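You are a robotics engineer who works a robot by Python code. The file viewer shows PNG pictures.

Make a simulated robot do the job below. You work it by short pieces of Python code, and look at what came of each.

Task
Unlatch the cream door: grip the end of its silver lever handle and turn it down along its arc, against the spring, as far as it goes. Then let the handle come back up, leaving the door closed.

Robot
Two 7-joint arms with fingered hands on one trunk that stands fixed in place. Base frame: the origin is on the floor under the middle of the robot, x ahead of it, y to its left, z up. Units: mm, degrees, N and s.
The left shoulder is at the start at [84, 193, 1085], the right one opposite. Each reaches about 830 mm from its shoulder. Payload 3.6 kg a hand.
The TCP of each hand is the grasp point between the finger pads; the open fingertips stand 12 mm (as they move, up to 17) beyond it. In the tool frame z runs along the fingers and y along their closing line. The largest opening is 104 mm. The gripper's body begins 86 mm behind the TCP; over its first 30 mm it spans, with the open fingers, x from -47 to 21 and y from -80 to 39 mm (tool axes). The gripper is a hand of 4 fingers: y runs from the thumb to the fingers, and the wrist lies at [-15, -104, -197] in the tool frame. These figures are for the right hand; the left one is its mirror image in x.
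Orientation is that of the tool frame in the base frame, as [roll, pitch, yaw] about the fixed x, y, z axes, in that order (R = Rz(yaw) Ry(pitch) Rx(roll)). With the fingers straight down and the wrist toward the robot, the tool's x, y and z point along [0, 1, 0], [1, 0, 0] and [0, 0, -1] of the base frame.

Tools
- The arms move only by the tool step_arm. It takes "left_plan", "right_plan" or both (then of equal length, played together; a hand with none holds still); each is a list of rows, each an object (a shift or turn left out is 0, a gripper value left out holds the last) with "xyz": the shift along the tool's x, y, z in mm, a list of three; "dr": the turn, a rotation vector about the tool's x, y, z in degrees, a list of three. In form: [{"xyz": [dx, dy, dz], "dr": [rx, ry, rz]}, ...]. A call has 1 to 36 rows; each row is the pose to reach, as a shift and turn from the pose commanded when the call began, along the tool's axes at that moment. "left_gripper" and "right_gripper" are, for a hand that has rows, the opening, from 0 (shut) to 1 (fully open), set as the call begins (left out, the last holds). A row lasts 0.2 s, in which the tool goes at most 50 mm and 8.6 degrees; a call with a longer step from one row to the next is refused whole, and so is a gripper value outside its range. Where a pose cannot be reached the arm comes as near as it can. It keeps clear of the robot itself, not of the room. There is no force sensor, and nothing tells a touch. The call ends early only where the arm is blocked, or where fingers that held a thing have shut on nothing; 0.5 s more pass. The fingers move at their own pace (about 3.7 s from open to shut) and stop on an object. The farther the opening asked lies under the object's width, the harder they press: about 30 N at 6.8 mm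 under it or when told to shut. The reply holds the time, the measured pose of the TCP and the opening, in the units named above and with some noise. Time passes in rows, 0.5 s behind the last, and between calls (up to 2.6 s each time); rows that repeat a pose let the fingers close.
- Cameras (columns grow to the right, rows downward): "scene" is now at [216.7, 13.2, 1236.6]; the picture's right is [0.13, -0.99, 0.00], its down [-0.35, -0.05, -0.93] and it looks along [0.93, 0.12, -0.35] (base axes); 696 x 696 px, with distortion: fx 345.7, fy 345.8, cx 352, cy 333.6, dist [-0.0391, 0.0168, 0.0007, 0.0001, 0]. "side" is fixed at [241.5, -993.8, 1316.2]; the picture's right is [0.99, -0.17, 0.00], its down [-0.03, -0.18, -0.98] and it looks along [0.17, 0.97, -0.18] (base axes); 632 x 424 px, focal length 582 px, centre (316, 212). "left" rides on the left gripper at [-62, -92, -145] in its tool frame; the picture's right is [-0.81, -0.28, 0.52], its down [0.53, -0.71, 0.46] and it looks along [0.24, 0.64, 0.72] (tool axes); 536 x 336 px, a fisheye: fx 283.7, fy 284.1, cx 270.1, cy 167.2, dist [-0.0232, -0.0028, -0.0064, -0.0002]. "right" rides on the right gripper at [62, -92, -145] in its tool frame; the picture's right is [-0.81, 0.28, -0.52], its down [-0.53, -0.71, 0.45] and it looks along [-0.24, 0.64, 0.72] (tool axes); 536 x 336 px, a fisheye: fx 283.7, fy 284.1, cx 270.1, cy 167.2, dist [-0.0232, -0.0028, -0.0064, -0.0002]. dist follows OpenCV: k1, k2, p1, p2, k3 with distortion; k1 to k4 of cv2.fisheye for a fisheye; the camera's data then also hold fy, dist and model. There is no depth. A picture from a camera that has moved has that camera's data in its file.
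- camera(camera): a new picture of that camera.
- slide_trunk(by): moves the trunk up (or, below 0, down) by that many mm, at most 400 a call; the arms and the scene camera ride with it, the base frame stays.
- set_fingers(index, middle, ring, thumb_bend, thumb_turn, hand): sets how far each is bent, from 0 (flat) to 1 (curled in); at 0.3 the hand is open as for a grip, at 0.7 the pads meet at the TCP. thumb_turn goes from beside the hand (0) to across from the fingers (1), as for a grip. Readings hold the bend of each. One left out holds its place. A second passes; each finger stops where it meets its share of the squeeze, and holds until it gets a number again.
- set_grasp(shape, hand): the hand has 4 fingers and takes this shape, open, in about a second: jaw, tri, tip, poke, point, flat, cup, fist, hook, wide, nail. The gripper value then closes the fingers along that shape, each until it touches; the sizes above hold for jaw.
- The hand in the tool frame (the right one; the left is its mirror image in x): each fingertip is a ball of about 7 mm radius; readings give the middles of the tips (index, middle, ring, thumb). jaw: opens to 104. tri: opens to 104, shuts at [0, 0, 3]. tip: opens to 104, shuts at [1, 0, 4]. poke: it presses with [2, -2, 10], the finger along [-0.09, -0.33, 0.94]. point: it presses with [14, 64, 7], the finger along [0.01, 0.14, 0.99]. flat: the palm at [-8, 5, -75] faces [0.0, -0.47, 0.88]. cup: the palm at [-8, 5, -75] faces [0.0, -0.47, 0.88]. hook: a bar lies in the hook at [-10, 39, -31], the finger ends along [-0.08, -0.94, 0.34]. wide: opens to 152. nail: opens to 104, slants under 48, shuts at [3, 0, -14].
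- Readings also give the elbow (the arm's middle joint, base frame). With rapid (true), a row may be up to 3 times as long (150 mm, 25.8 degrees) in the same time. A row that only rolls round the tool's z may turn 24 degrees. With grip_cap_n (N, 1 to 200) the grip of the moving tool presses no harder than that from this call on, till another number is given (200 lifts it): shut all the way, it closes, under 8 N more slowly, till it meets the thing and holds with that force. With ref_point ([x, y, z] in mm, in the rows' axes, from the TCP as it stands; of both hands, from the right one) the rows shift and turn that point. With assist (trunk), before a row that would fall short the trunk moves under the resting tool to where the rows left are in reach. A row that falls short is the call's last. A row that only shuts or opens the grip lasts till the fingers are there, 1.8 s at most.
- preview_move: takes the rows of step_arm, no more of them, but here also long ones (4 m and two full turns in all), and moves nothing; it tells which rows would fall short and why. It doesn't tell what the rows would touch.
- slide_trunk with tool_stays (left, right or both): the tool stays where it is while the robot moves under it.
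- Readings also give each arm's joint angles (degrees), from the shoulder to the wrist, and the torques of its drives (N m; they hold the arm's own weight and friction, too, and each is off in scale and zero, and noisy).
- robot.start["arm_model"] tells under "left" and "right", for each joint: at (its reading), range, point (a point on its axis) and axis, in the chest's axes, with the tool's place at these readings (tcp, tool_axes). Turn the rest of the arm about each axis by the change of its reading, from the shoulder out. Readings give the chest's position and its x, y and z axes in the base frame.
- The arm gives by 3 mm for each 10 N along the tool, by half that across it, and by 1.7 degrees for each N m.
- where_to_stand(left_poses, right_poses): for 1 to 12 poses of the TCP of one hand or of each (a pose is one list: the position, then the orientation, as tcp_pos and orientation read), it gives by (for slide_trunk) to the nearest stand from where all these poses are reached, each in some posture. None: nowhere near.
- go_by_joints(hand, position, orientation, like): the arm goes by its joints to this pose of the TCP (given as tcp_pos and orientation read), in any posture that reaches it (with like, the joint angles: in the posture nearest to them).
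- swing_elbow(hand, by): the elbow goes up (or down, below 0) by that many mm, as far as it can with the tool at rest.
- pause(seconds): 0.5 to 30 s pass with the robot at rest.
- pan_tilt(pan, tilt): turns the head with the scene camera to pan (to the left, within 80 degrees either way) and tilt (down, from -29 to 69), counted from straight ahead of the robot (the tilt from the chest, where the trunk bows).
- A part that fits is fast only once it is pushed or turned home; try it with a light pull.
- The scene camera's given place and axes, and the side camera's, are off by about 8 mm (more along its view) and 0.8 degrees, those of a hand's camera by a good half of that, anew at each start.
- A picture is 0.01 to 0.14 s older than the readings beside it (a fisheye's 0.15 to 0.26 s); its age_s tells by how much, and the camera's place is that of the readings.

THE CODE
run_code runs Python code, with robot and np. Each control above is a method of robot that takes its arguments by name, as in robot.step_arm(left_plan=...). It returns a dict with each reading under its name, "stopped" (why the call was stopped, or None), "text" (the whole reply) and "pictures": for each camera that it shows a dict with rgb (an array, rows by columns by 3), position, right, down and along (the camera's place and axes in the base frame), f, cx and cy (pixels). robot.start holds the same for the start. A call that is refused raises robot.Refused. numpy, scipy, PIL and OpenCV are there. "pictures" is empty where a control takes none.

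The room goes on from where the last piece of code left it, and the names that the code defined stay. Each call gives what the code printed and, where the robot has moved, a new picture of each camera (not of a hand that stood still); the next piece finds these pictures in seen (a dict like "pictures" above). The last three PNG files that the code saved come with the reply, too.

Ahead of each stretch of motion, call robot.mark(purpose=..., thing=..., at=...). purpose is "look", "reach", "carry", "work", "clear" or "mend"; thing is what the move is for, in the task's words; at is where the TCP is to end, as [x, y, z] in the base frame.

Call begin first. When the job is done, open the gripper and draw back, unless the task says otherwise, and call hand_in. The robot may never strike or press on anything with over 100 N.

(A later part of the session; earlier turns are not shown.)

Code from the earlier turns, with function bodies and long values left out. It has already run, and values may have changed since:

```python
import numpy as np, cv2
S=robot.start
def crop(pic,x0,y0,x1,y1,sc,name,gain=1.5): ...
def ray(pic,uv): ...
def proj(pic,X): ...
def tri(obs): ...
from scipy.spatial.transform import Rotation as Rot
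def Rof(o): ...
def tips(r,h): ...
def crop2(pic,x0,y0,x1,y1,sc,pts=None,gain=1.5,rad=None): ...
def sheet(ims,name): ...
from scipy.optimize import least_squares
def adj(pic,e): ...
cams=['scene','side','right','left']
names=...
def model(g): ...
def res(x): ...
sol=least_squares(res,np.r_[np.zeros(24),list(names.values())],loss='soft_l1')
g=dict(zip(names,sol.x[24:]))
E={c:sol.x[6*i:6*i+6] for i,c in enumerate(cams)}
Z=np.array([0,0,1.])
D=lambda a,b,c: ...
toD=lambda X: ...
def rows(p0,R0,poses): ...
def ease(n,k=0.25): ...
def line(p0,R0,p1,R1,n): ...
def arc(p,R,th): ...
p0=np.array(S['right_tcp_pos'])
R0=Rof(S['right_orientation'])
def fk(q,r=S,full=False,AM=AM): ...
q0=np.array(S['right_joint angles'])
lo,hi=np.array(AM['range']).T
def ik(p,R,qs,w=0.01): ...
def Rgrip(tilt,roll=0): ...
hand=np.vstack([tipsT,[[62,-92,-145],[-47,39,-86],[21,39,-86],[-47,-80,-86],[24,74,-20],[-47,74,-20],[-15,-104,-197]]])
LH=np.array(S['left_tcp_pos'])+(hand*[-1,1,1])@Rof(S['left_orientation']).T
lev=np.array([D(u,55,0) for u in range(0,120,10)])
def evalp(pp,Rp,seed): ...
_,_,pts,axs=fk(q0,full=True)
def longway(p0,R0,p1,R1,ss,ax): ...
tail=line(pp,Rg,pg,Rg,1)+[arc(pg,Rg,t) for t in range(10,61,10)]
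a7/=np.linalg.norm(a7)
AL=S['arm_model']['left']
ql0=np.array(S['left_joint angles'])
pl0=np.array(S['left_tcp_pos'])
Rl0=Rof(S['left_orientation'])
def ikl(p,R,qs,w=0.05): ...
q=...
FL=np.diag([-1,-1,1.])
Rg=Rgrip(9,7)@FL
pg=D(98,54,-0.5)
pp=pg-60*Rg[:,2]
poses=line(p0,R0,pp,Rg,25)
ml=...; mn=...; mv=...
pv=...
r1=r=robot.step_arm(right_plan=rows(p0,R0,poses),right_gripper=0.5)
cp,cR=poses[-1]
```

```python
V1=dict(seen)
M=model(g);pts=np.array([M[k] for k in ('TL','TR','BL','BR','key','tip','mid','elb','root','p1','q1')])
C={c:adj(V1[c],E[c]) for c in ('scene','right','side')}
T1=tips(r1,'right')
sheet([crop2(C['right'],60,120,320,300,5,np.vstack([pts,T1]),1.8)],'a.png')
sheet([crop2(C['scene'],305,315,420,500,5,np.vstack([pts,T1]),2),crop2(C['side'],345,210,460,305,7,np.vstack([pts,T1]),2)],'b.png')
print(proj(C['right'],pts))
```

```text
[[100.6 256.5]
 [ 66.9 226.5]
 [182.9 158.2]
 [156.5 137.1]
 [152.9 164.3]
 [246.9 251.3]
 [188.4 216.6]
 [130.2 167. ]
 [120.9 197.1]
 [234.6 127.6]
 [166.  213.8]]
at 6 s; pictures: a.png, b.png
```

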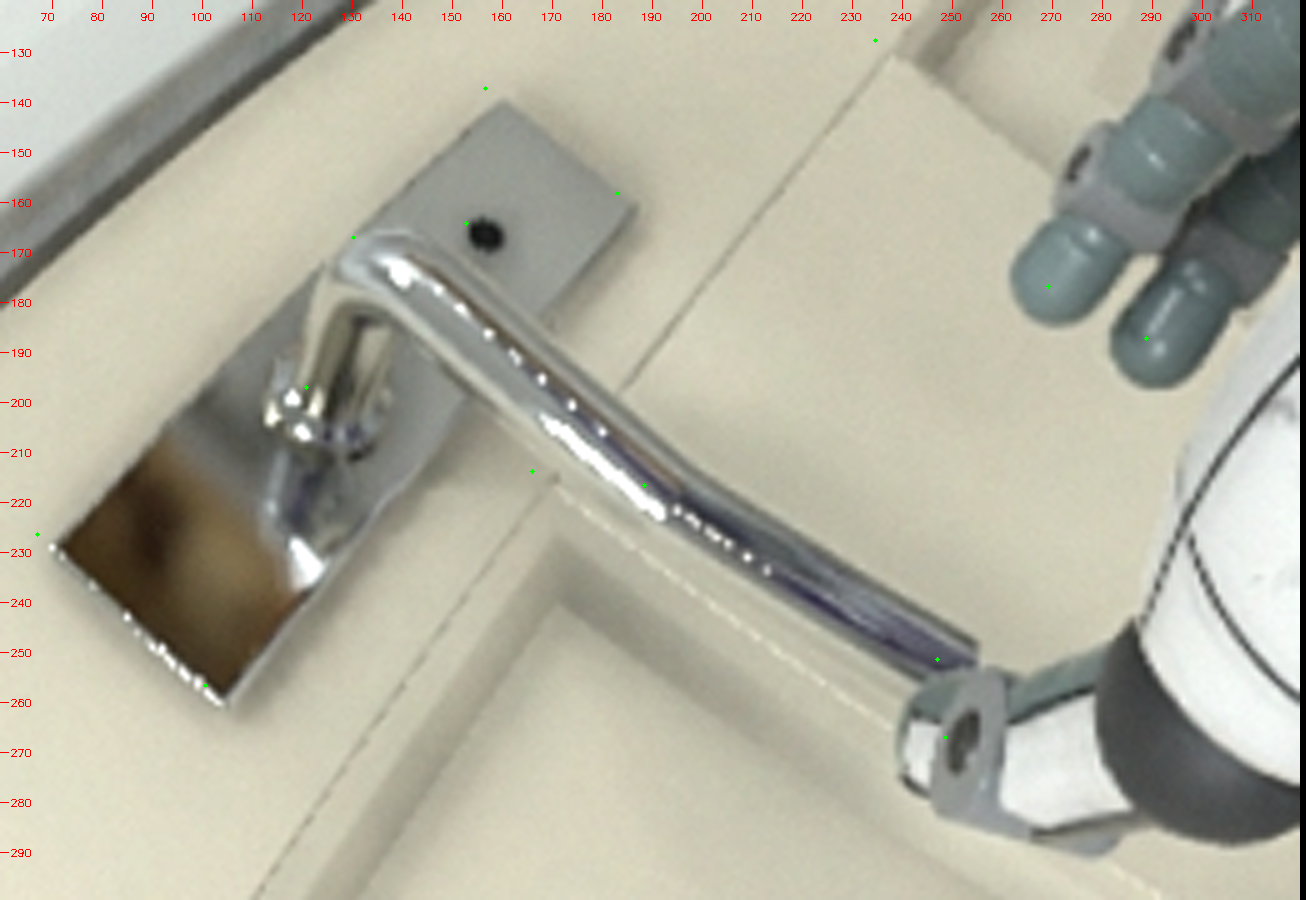

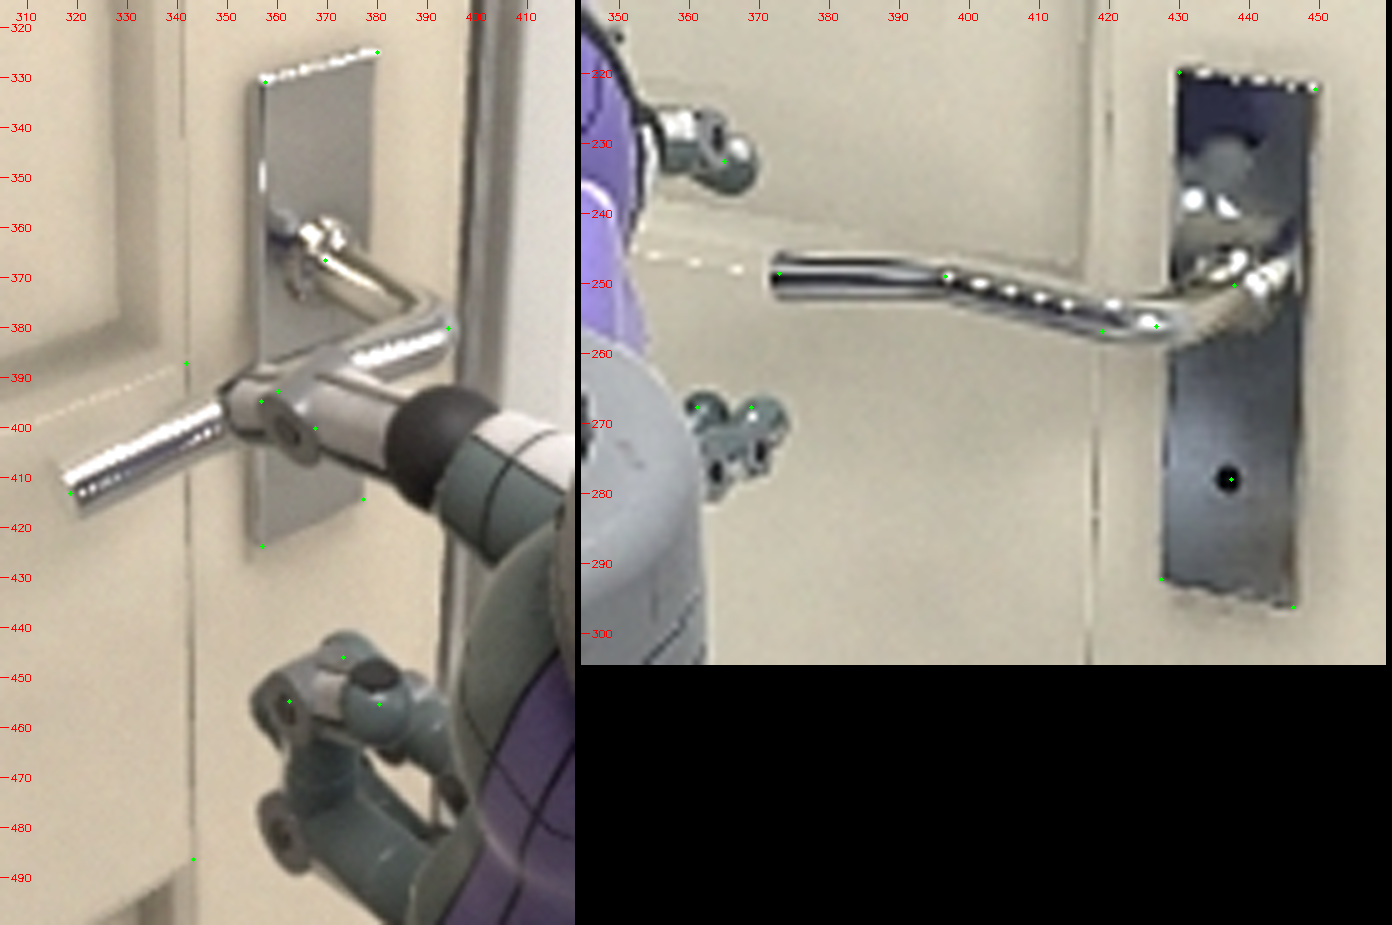

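```python
rr=robot.camera(camera='right');print(rr['text'])
V2={'right':rr['pictures']['right']}
for c in ('scene','side'): V2[c]=robot.camera(camera=c)['pictures'][c]
print(V2['right']['position'],V1['right']['position'],V2['right']['along']*1000,V1['right']['along']*1000)
sheet([crop2(V2['right'],60,120,320,300,5,None,1.8)],'a.png')
sheet([crop2(V2['right'],100,155,170,225,10,None,1.6),crop2(V2['right'],185,205,275,285,9,None,1.8)],'b.png')
```

```text
taken
[ 449.5  -84.6 1147.4] [ 449.5  -84.6 1147.4] [ 331.1  542.7 -771.9] [ 331.1  542.7 -771.9]
at 6 s; pictures: a.png, b.png
```

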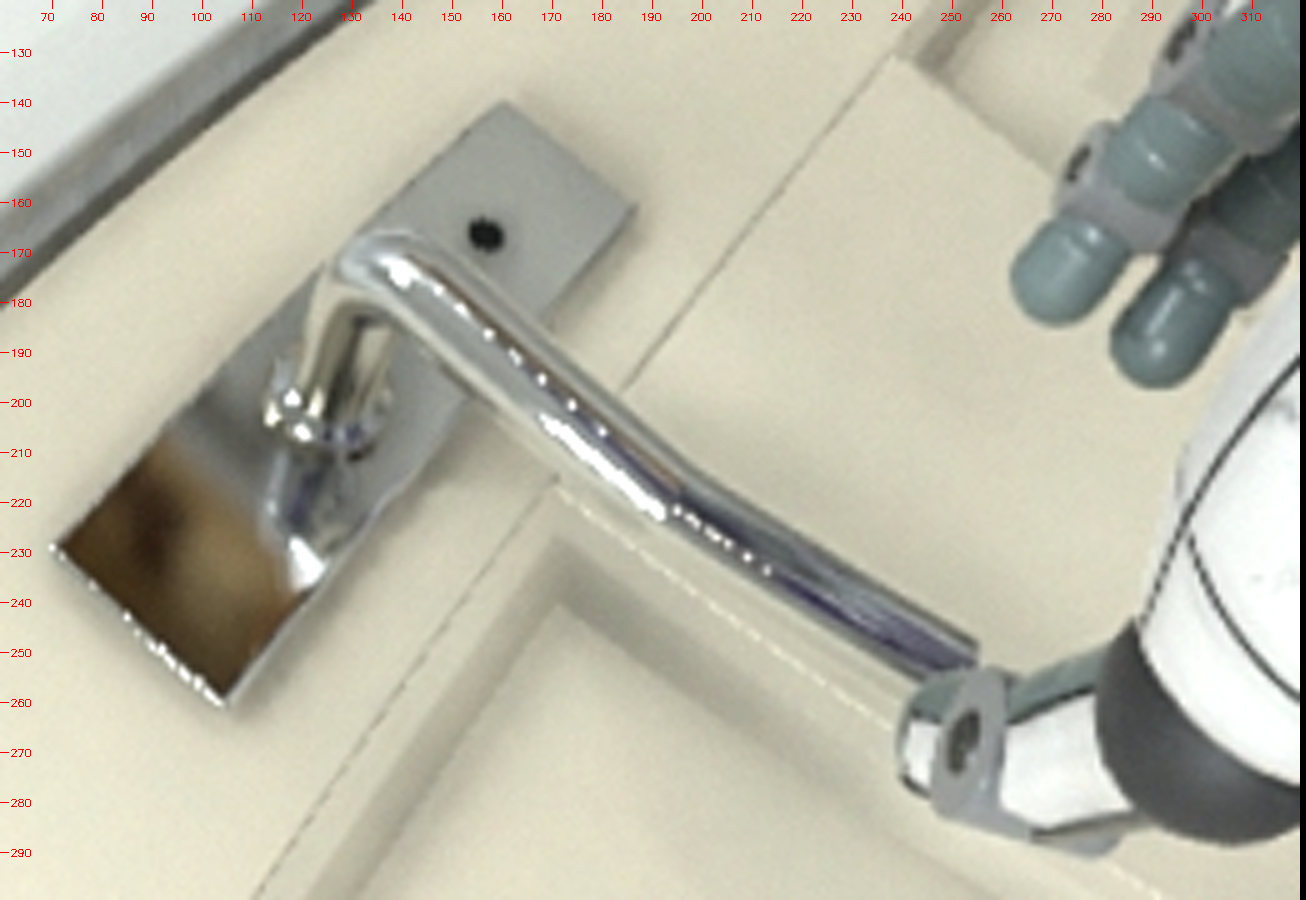

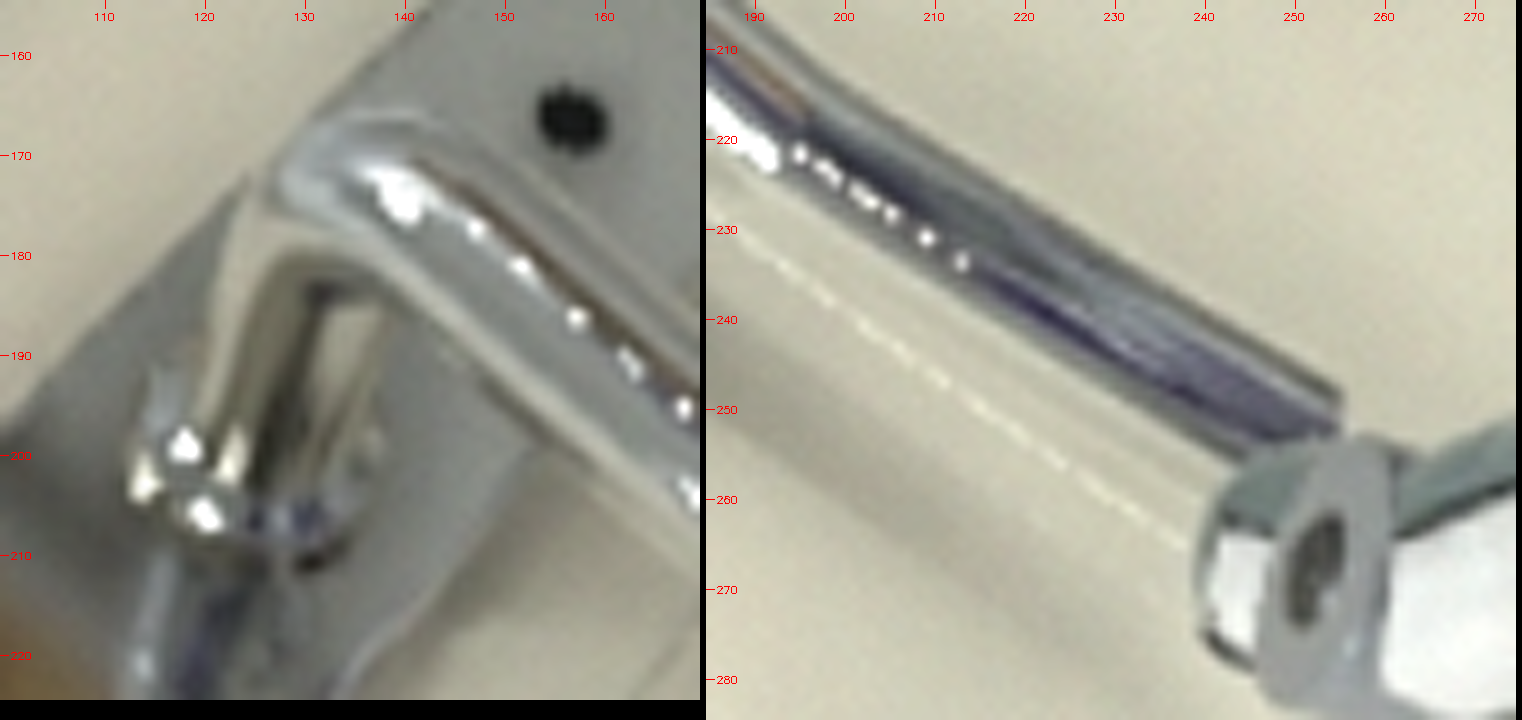

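```python
F2={'TL':(104.5,260.3),'TR':(70.3,228.7),'BL':(186.3,160.3),'BR':(160,139.3),'key':(156.7,166.5),'tip':(252.5,253.3),'mid':(193.7,219.5),'root':(125.3,199.5),'p1':(238.3,130),'q1':(170.3,216.3)}
known2=[('right',T1[0],(270.8,175.8)),('right',T1[1],(290.7,188.3)),('side',T1[3],(365.8,233.3)),('side',T1[0],(370,269.3)),('side',T1[1],(362,269)),('scene',T1[0],(373.3,446.8)),('scene',T1[1],(361.3,455.5)),('scene',T1[2],(380,455))]
def res2(x):
    r0=res(x[:-12]);dx=x[-12:]
    g=dict(zip(names,x[24:-12]));M=model(g);C={c:adj(V2[c],x[6*i:6*i+6]) for i,c in enumerate(cams[:3])}
    C['right']=adj(C['right'],dx[:6])
    r=[r0,dx[:6]/[.5,.5,.5,.1,.1,.1],dx[6:]]
    for k,uv in F2.items(): r.append((proj(C['right'],M[k])[0]-uv)/{'root':1.2,'mid':1,'tip':1}.get(k,.6))
    for c,X,uv in known2: r.append((proj(C[c],X)[0]-uv)/(1 if c=='side' else 1.3))
    return np.concatenate(r)
sol2=least_squares(res2,np.r_[sol.x,np.zeros(12)],loss='soft_l1')
sd=np.sqrt(np.diag(np.linalg.inv(sol2.jac.T@sol2.jac)))
np.set_printoptions(precision=2)
print(sol2.cost,len(sol2.fun),np.abs(sol2.fun).max());print(sol2.x[:24].reshape(4,6))
g=dict(zip(names,sol2.x[24:-12]))
print({k:(round(float(v),1),round(float(s),1)) for (k,v),s in list(zip(g.items(),sd[24:]))[:16]})
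E={c:sol2.x[6*i:6*i+6] for i,c in enumerate(cams)}
M=model(g);print({k:toD(M[k]) for k in ('root','mid','tip')})
```

```text
32.36158247343236 216 3.1672346075572477
[[-0.54 -3.67 -2.91 -0.36 -0.3   0.02]
 [ 4.88  0.43  7.73 -0.64 -0.5   0.15]
 [ 0.81  0.12  2.73 -0.27 -0.04 -0.4 ]
 [ 3.59  2.97 -0.74 -0.24  0.52 -0.38]]
{'ox': (655.4, 1.1), 'oy': (49.9, 0.6), 'oz': (1020.5, 1.3), 'psi': (45.1, 0.2), 'w': (19.9, 0.2), 'zt': (57.7, 1.0), 'zb': (-89.5, 1.1), 'zk': (-56.3, 1.1), 'tu': (116.3, 0.8), 'tn': (51.9, 1.3), 'tz': (-3.4, 1.4), 'mu': (61.1, 0.8), 'mn': (57.3, 2.3), 'mz': (5.5, 1.9), 'en': (52.6, 1.8), 'dn': (-5.0, 1.1)}
{'root': array([2.9 , 5.03, 1.92]), 'mid': array([63.79, 59.53,  7.38]), 'tip': array([118.97,  54.36,  -1.46])}
at 6 s; pictures: none, as the robot has not moved
```

```python
O=np.array([g['ox'],g['oy'],g['oz']]);a=np.radians(g['psi'])
N=-np.array([np.cos(a),np.sin(a),0]);U=np.array([-np.sin(a),np.cos(a),0])
Rg=Rgrip(9,7)@FL;bar=D(97,53.7,-0.3);pg=bar-1.0*Rg[:,2]
poses=line(cp,cR,pg,Rg,7)
robot.mark(purpose='reach',thing='end of the silver lever handle',at=pg.round().tolist())
r2=r=robot.step_arm(right_plan=rows(cp,cR,poses),right_gripper=0.33)
cp,cR=poses[-1]
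def show(r):
    p=np.array(r['right_tcp_pos']);R=Rof(r['right_orientation'])
    print('t',r['time_s'],'stopped',r['stopped'],'D',toD(p),'err tool',cR.T@(p-cp),'rot err',np.degrees(Rot.from_matrix(cR.T@R).as_rotvec()))
    for k in ('finger_gap','bend','fingertips','joint angles','joint torques'): print('  ',k,r['right_'+k])
    print('   chest',r['chest position'],'left',r['left_tcp_pos'])
show(r)
```

```text
t 8.1 stopped None D [97.68 55.36 -0.82] err tool [-0.73  0.69 -0.57] rot err [-0.07 -0.26  0.16]
   finger_gap 33.8
   bend [0.56, 0.57, 0.95, 0.57, 1.0]
   fingertips [[8.8, 24.1, 3.8], [-8.5, 23.9, 4.2], [-25.3, -7.3, -55.6], [0.5, -25.2, 3.2]]
   joint angles [118.3, 25.4, -71.5, 117.2, -121.6, 78.6, 41.9]
   joint torques [15.49, 0.24, 6.07, -0.35, -0.77, -0.34, -0.07]
   chest [67.6, 1.2, 1094.3] left [402.7, 201.9, 1170.5]
at 8 s; pictures: scene, right, side
```

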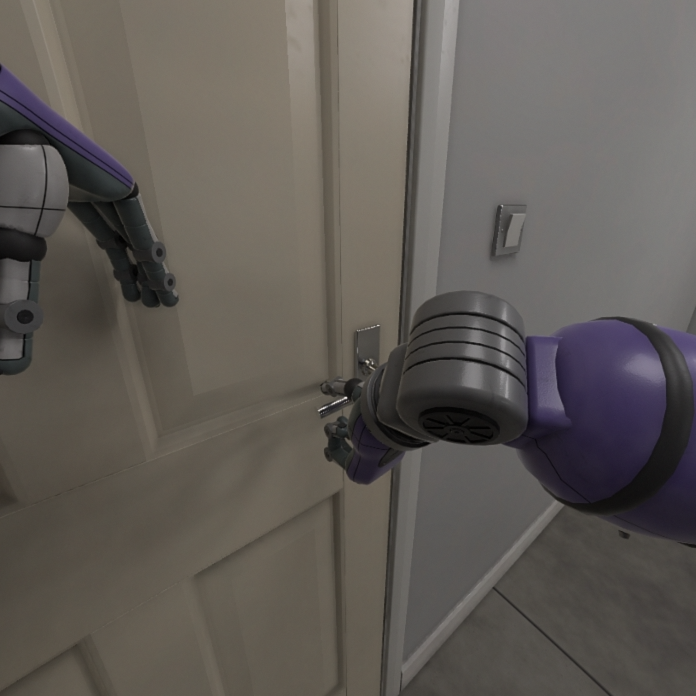

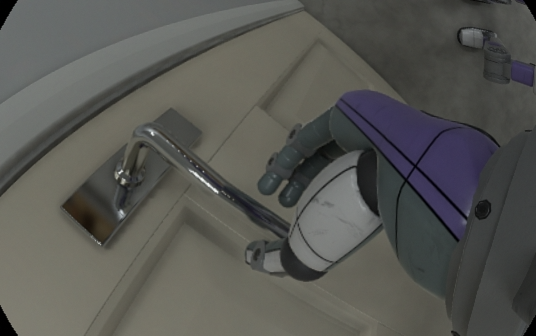

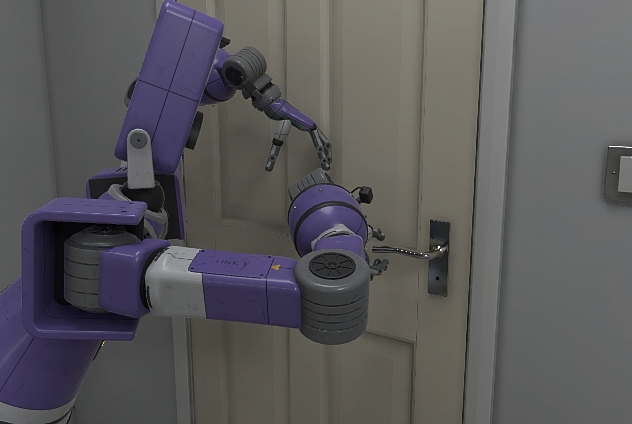

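```python
def levpts(th=0):
    M=model(g);Q=Rot.from_rotvec(np.radians(th)*N).as_matrix()
    L=np.array([M['mid']+s*(M['tip']-M['mid']) for s in np.linspace(0,1,4)]+[M['elb'],(M['elb']+M['mid'])/2])
    return np.vstack([O+(L-O)@Q.T,[M[k] for k in ('TL','TR','BL','BR','key')]])
def look(r,th=0,box=(20,110,340,320)):
    C={c:adj(seen[c],E[c]) for c in ('scene','right','side')};X=np.vstack([levpts(th),tips(r,'right')])
    sheet([crop2(C['right'],*box,4,X,1.8)],'a.png')
    sheet([crop2(C['scene'],290,315,420,500,5,X,2),crop2(C['side'],350,205,480,335,6,X,2)],'b.png')
look(r2)
```

```text
at 8 s; pictures: a.png, b.png
```

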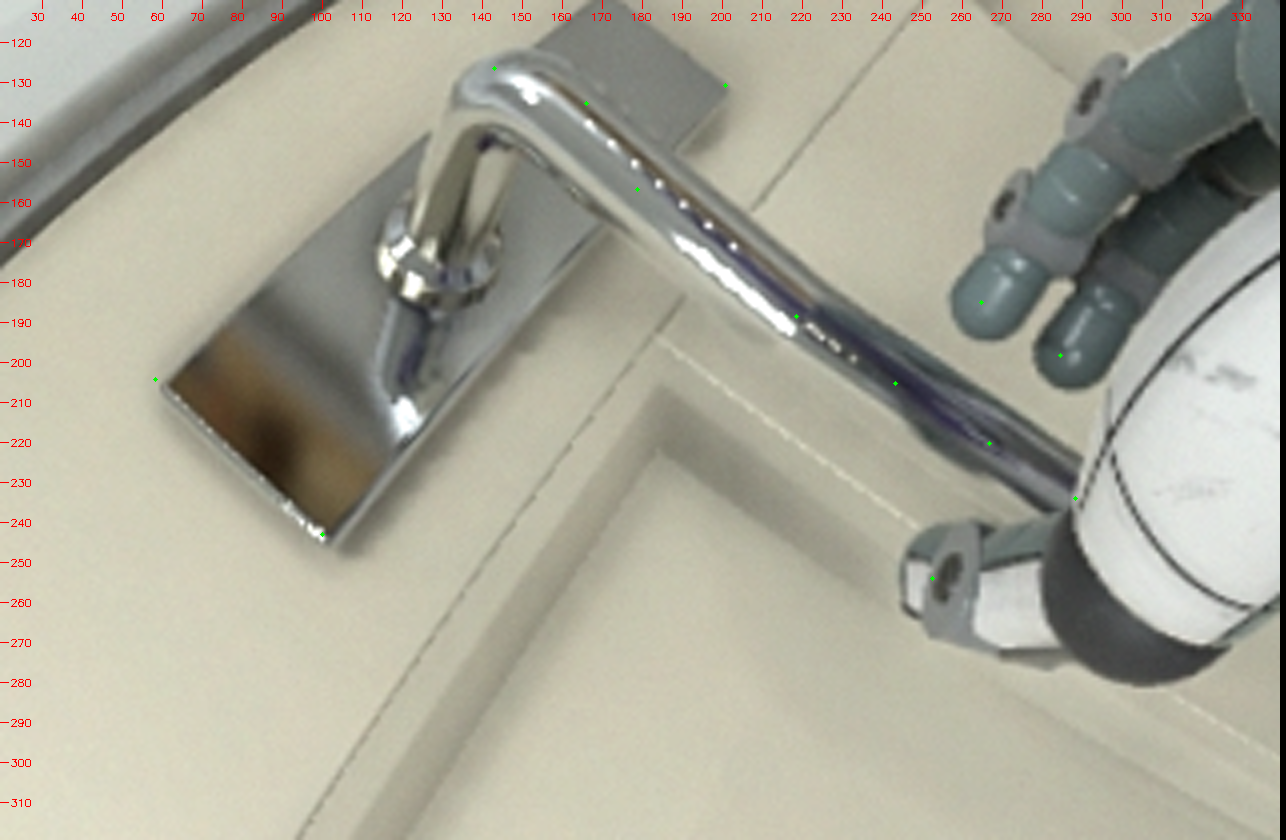

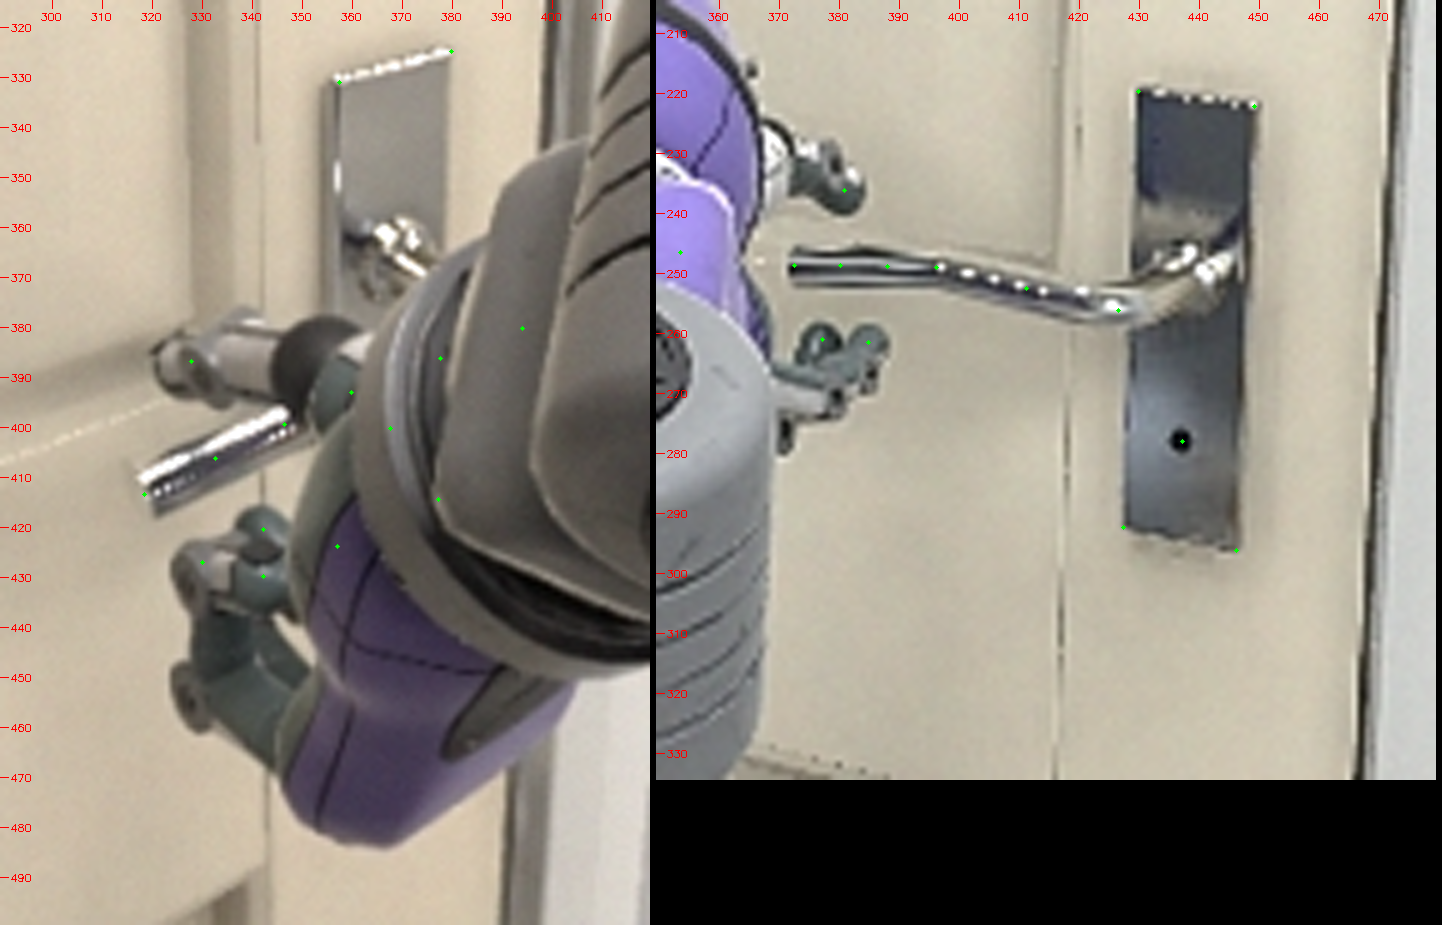

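```python
V3=dict(seen)
r3=r=robot.step_arm(right_plan=[dict(xyz=[0,0,0],dr=[0,0,0])],right_gripper=0)
show(r)
```

```text
t 9.8 stopped None D [96.05 56.85 -1.22] err tool [ 0.83  1.51 -1.95] rot err [-0.11  0.05  0.11]
   finger_gap 9.7
   bend [0.66, 0.68, 0.98, 0.65, 1.0]
   fingertips [[3.2, 11.3, 4.2], [-13.5, 10.3, 3.3], [-24.5, -7.0, -60.0], [-2.9, -13.3, 1.7]]
   joint angles [118.4, 25.6, -71.5, 117.2, -121.7, 78.8, 41.9]
   joint torques [16.84, -1.66, 6.21, 1.44, -0.17, -1.38, -0.29]
   chest [68.9, -0.8, 1094.5] left [403.0, 200.4, 1170.8]
at 10 s; pictures: scene, right, side
```

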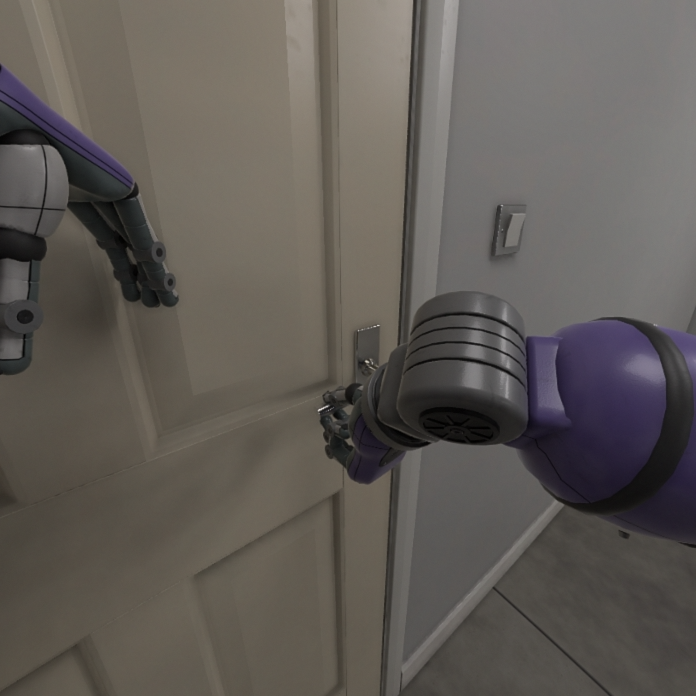

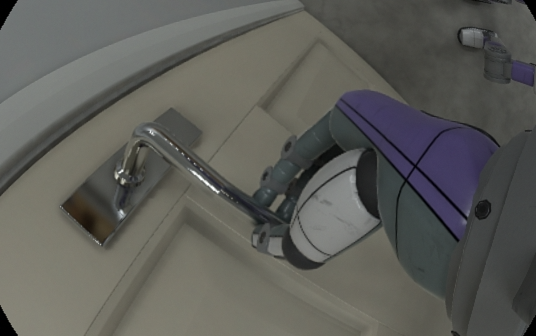

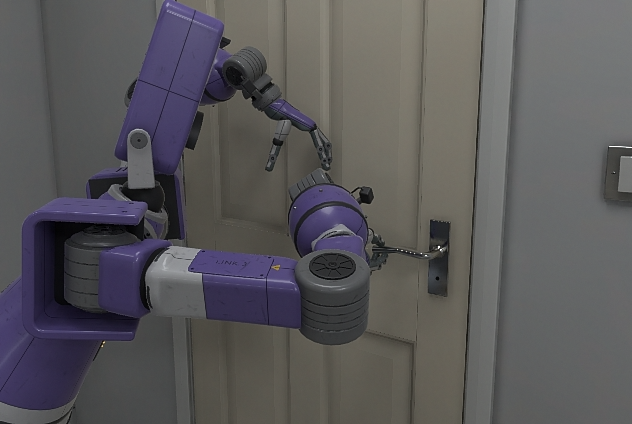

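```python
V4=dict(seen);look(r3,0,(20,90,340,300))
```

```text
at 10 s; pictures: a.png, b.png
```

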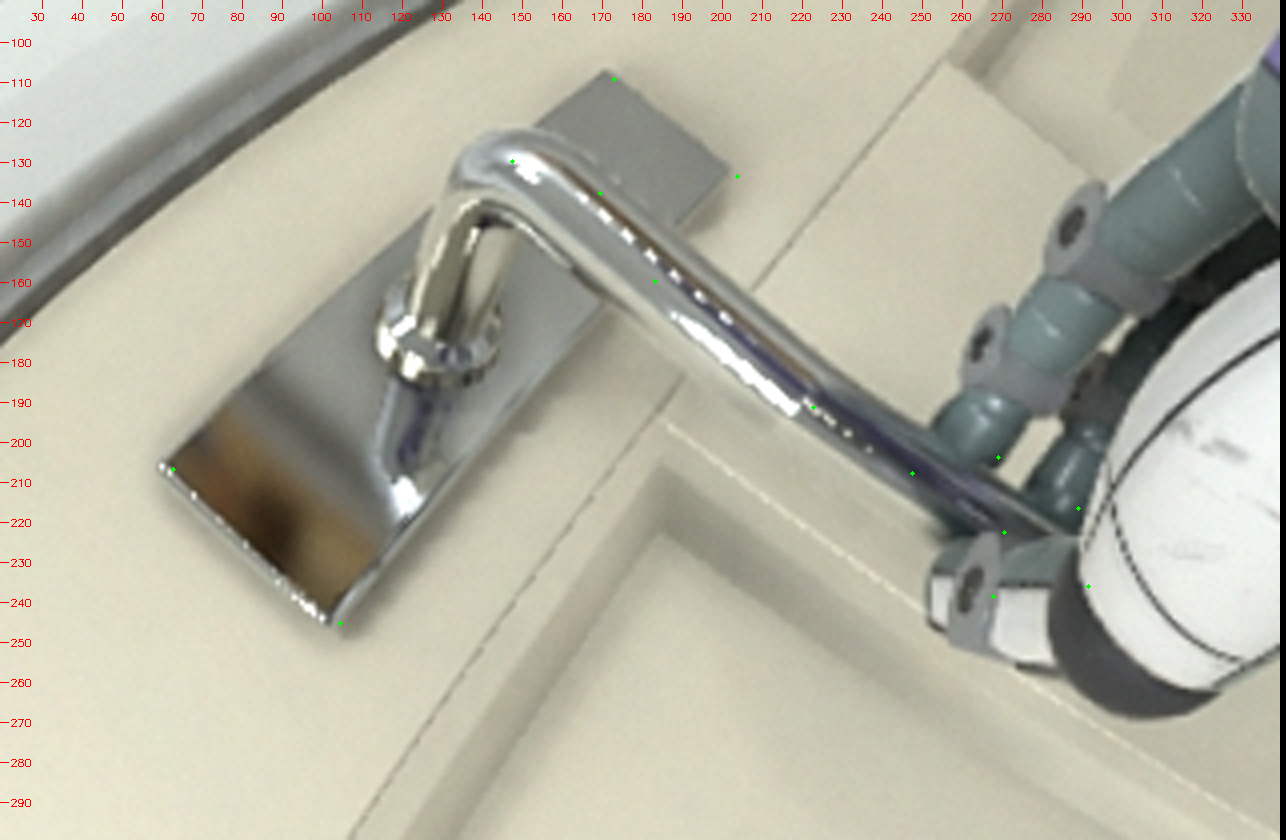

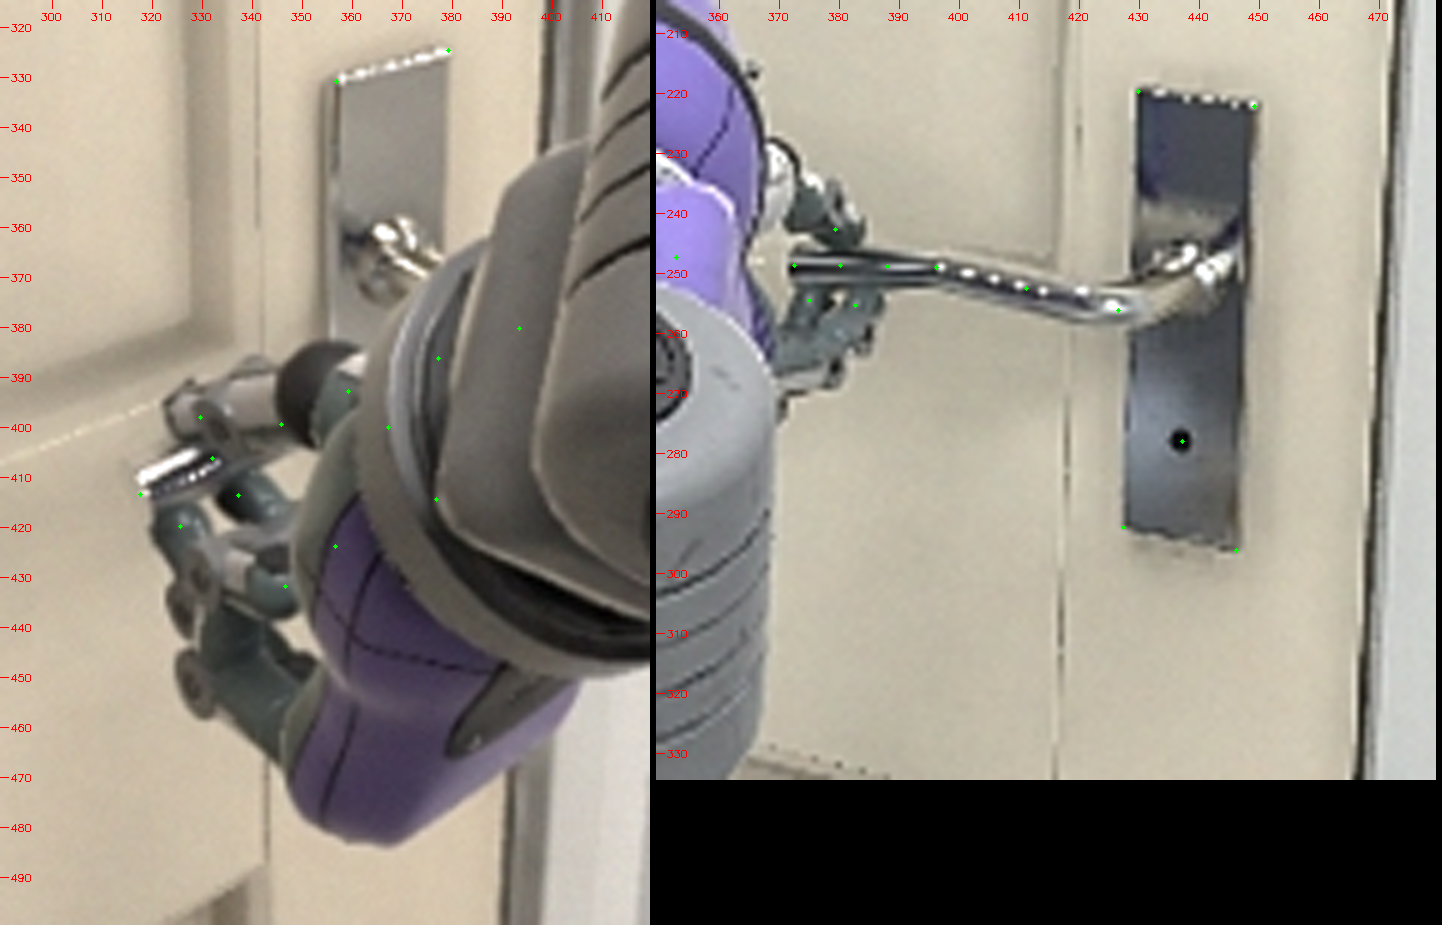

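```python
def regress(r):
    p,R,pts,axs=fk(np.array(r['right_joint angles']),r,full=True)
    cm=[((pts[1]+pts[3])/2,3),(pts[3],3),((pts[4]+pts[5])/2,5),(pts[5],5),(p+R@np.array([-12,-45,-115.]),7)]
    A=np.zeros((7,len(cm)))
    for j,(c,k) in enumerate(cm):
        for i in range(k): A[i,j]=axs[i]@np.cross((c-pts[i])/1000,[0,0,9.81])
    J=np.array([np.cross(axs[i],(p-pts[i])/1000) for i in range(7)])
    return A,J,np.array(r['right_joint torques'])
from scipy.optimize import nnls
A=np.vstack([regress(x)[0] for x in (S,r1,r2)]);t=np.concatenate([regress(x)[2] for x in (S,r1,r2)])
m,_=nnls(A,t);print(m,(t-A@m).reshape(3,7))
off=(t-A@m).reshape(3,7)[1:].mean(0)
def force(r):
    A,J,t=regress(r);d=t-A@m-off;w=1/np.array([.6,.5,.3,.3,.15,.15,.1])
    f=np.linalg.lstsq(J*w[:,None],d*w,rcond=None)[0]
    p=toD(r['right_tcp_pos']);fd=f@np.stack([U,N,Z],1);rad=np.array([p[0],0,p[2]]);rad/=np.linalg.norm(rad);tan=np.array([rad[2],0,-rad[0]])
    print('   force on lever: tangential %.1f radial-out %.1f pull-door %.1f'%(fd@tan,fd@rad,fd[1]),'res',d-J@f)
for x in (r2,r3): force(x)
```

```text
[0.   3.48 0.   0.84 0.88] [[ 0.78  0.94 -0.26 -0.41 -0.26 -0.12 -0.12]
 [-0.14  0.06 -0.15 -0.57 -0.14 -0.09 -0.09]
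 [-0.33  0.19 -0.24 -0.35 -0.27  0.04 -0.05]]
   force on lever: tangential -0.1 radial-out -0.1 pull-door 0.3 res [-0.11 -0.05 -0.05  0.11 -0.07  0.01  0.01]
   force on lever: tangential -1.3 radial-out 4.8 pull-door 0.4 res [ 0.92  0.64 -0.33  0.07  0.02 -0.12 -0.02]
at 10 s; pictures: none, as the robot has not moved
```

```python
th=0
def turn(t1,n,dn=0,du=0):
    global th,cp,cR,pg
    d=dn*N+du*U
    poses=[arc(pg+s*d,Rg,th+s*(t1-th)) for s in ease(n)]
    r=robot.step_arm(right_plan=rows(cp,cR,poses))
    cp,cR=poses[-1];th=t1;pg=pg+d
    show(r);force(r)
    T=toD(tips(r,'right'));c=(T[3]+(T[0]+T[1])/2)/2
    print('   pinch angle',np.degrees(np.arctan2(-c[2],c[0])),'radius',np.hypot(c[0],c[2]),'n',c[1])
    return r
T=toD(tips(r3,'right'));c=(T[3]+(T[0]+T[1])/2)/2;print(c)
robot.mark(purpose='work',thing='silver lever handle, turned down as far as it goes',at=arc(pg,Rg,45)[0].round().tolist())
r4=turn(27,11)
```

```text
[100.14  53.95  -0.91]
t 12.5 stopped None D [ 87.99  57.28 -42.82] err tool [-0.58 -1.59 -2.88] rot err [-0.07 -0.2   0.07]
   finger_gap 8.2
   bend [0.67, 0.7, 1.0, 0.64, 1.0]
   fingertips [[6.4, 10.4, 4.5], [-8.7, 9.1, 1.4], [-24.6, -4.6, -66.4], [0.1, -13.2, 2.2]]
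   joint angles [120.3, 21.9, -87.6, 121.3, -144.8, 86.8, 40.4]
   joint torques [14.99, 0.91, 5.36, -0.9, -0.8, -0.06, -0.17]
   chest [66.8, 0.4, 1095.5] left [400.7, 201.6, 1170.8]
   force on lever: tangential 2.3 radial-out -0.3 pull-door -1.9 res [ 0.22  0.43 -0.08  0.07 -0.02 -0.05 -0.09]
   pinch angle 25.2458393517217 radius 98.57359743378723 n 54.46768357838515
at 13 s; pictures: scene, right, side
```

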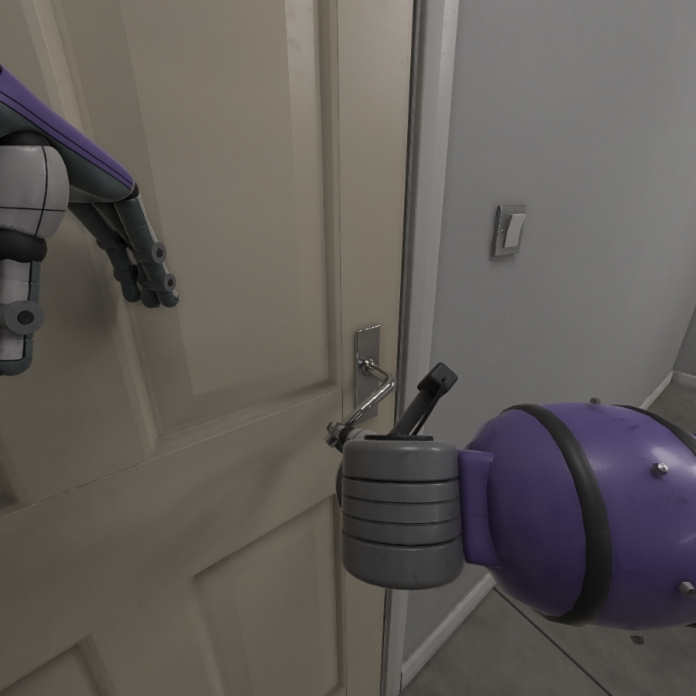

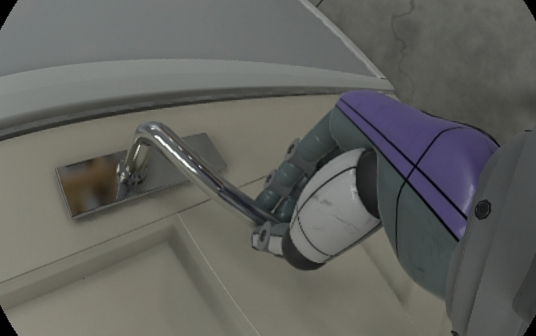

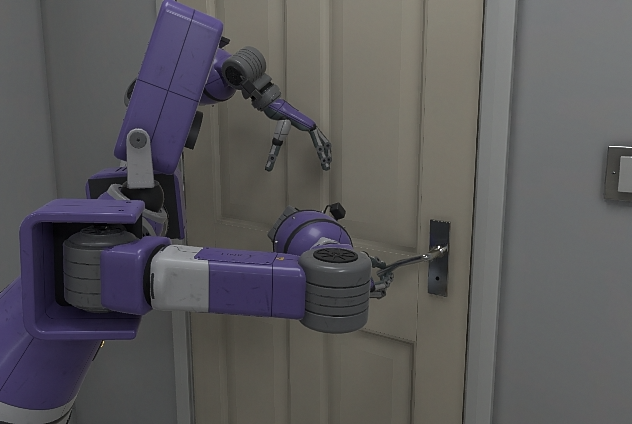

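```python
V5=dict(seen);look(r4,th,(20,70,340,290))
```

```text
at 13 s; pictures: a.png, b.png
```

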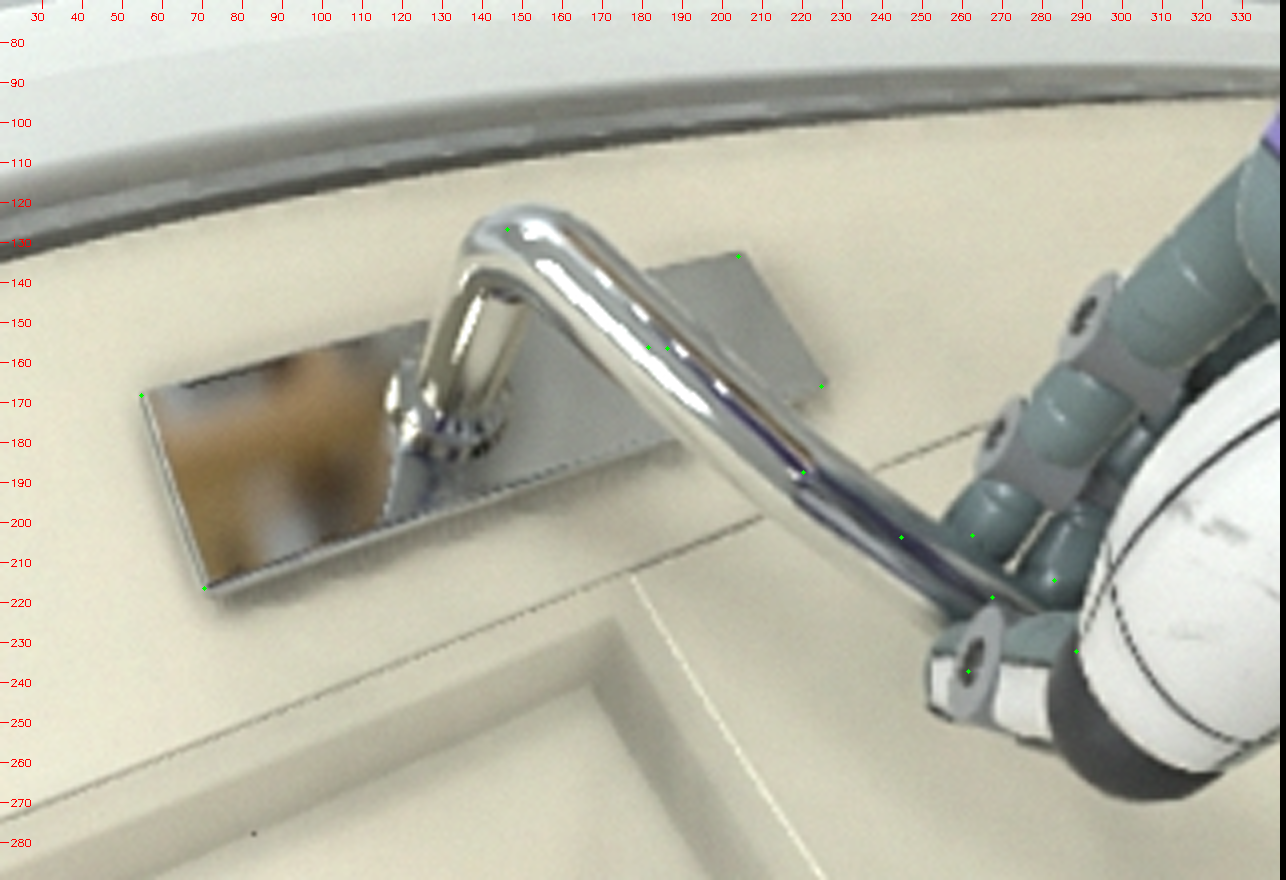

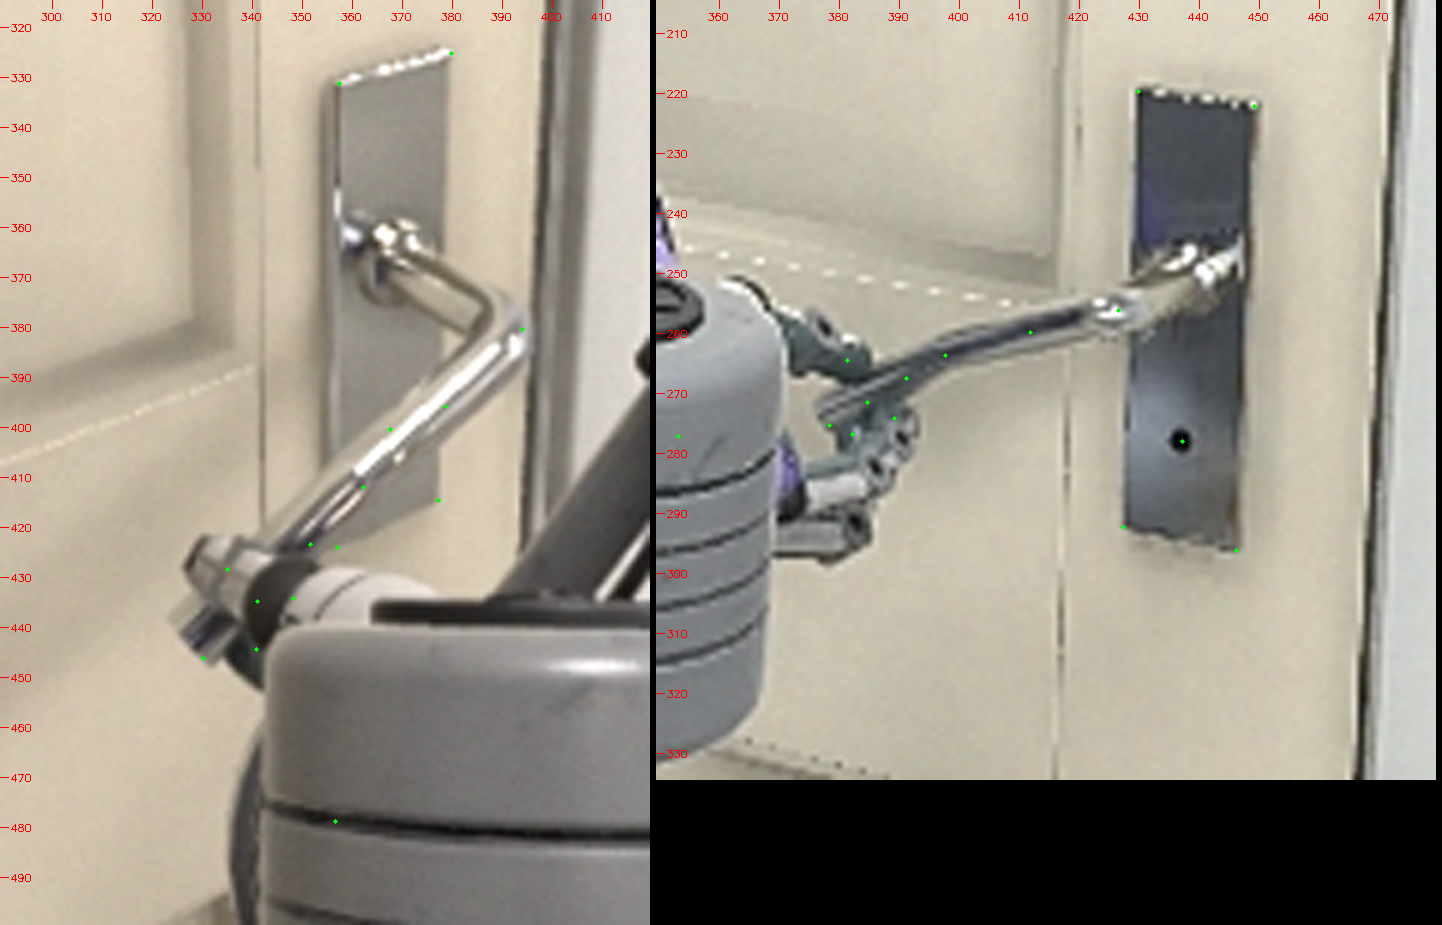

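```python
def pinch(r):
    T=toD(tips(r,'right'));c=(T[3]+(T[0]+T[1])/2)/2;return np.degrees(np.arctan2(-c[2],c[0]))
def ftan(r):
    A,J,t=regress(r);d=t-A@m-off;w=1/np.array([.6,.5,.3,.3,.15,.15,.1])
    f=np.linalg.lstsq(J*w[:,None],d*w,rcond=None)[0];p=toD(r['right_tcp_pos']);fd=f@np.stack([U,N,Z],1)
    return fd@np.array([p[2],0,-p[0]])/np.hypot(p[0],p[2])
log=[]
for i,t1 in enumerate((33,39,44,49,54)):
    r=turn(t1,3,dn=1.0 if i==0 else 0);log.append((t1,r))
    if r['stopped'] or ftan(r)>11 or t1-pinch(r)>3.6 or r['right_finger_gap']<4: break
```

```text
t 13.6 stopped None D [ 83.04  55.73 -51.92] err tool [-0.67 -1.89 -0.34] rot err [ 0.09  0.14 -0.08]
   finger_gap 8.2
   bend [0.67, 0.7, 1.0, 0.64, 1.0]
   fingertips [[6.4, 10.4, 4.5], [-8.7, 9.1, 1.4], [-24.6, -4.6, -66.4], [0.1, -13.2, 2.2]]
   joint angles [120.3, 21.0, -91.5, 121.4, -150.7, 88.8, 39.7]
   joint torques [14.04, 0.12, 4.69, -0.89, -0.62, -0.14, -0.19]
   chest [66.9, 0.3, 1095.5] left [400.9, 201.5, 1170.8]
   force on lever: tangential 3.6 radial-out 1.1 pull-door -3.3 res [-0.03 -0.01 -0.17  0.07 -0.1   0.03 -0.06]
   pinch angle 31.307444006309808 radius 98.63998421785652 n 52.918899739899366
t 14.7 stopped None D [ 78.44  56.8  -61.52] err tool [-2.43 -1.81 -1.41] rot err [-0.04 -0.25  0.57]
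   finger_gap 6.9
   bend [0.67, 0.7, 1.0, 0.64, 1.0]
   fingertips [[11.0, 10.0, 3.9], [-9.0, 8.9, 3.3], [-24.6, -4.6, -66.4], [0.9, -13.9, 2.1]]
   joint angles [120.2, 20.5, -95.1, 121.2, -155.3, 90.1, 38.6]
   joint torques [15.83, 1.37, 6.11, -0.87, -1.33, 0.15, -0.23]
   chest [67.1, 0.5, 1095.5] left [401.1, 201.7, 1170.6]
   force on lever: tangential 1.1 radial-out -1.6 pull-door -2.0 res [-0.03  0.6  -0.12  0.14 -0.11 -0.03 -0.2 ]
   pinch angle 37.03181906672563 radius 98.99751921698994 n 53.630768822655284
t 15.8 stopped None D [ 73.57  57.86 -64.92] err tool [-0.44 -4.24 -2.88] rot err [0.71 0.16 0.53]
   finger_gap 7.0
   bend [0.67, 0.69, 1.0, 0.64, 1.0]
   fingertips [[8.4, 10.0, 4.1], [-9.0, 8.9, 3.3], [-24.6, -4.6, -66.4], [-1.0, -12.7, 1.8]]
   joint angles [120.3, 20.3, -98.3, 121.3, -160.4, 91.3, 38.1]
   joint torques [13.78, 2.32, 3.72, -2.23, -0.23, 0.39, -0.32]
   chest [68.3, -0.8, 1095.7] left [400.9, 200.6, 1171.6]
   force on lever: tangential 7.6 radial-out 0.4 pull-door -4.4 res [ 0.37  0.4  -0.18  0.09 -0.09  0.   -0.22]
   pinch angle 40.7927943828922 radius 98.94334256830699 n 54.906083365134364
t 16.8 stopped None D [ 71.24  60.34 -68.02] err tool [ 0.09 -8.5  -6.06] rot err [1.08 0.43 0.46]
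   finger_gap 5.9
   bend [0.7, 0.71, 1.0, 0.63, 1.0]
   fingertips [[7.4, 8.0, 4.1], [-9.2, 5.8, 1.9], [-24.6, -4.6, -66.4], [0.8, -16.1, 2.9]]
   joint angles [121.8, 19.3, -102.5, 121.0, -164.0, 92.4, 38.4]
   joint torques [12.09, 6.26, 0.61, -5.61, 0.99, 1.27, -0.36]
   chest [64.9, 0.1, 1094.5] left [399.1, 201.7, 1173.4]
   force on lever: tangential 18.4 radial-out -0.6 pull-door -7.9 res [ 0.87  0.55 -0.5   0.16 -0.19 -0.02 -0.28]
   pinch angle 41.339726825381284 radius 99.45545094163201 n 56.786082484455264
at 17 s; pictures: scene, right, side
```

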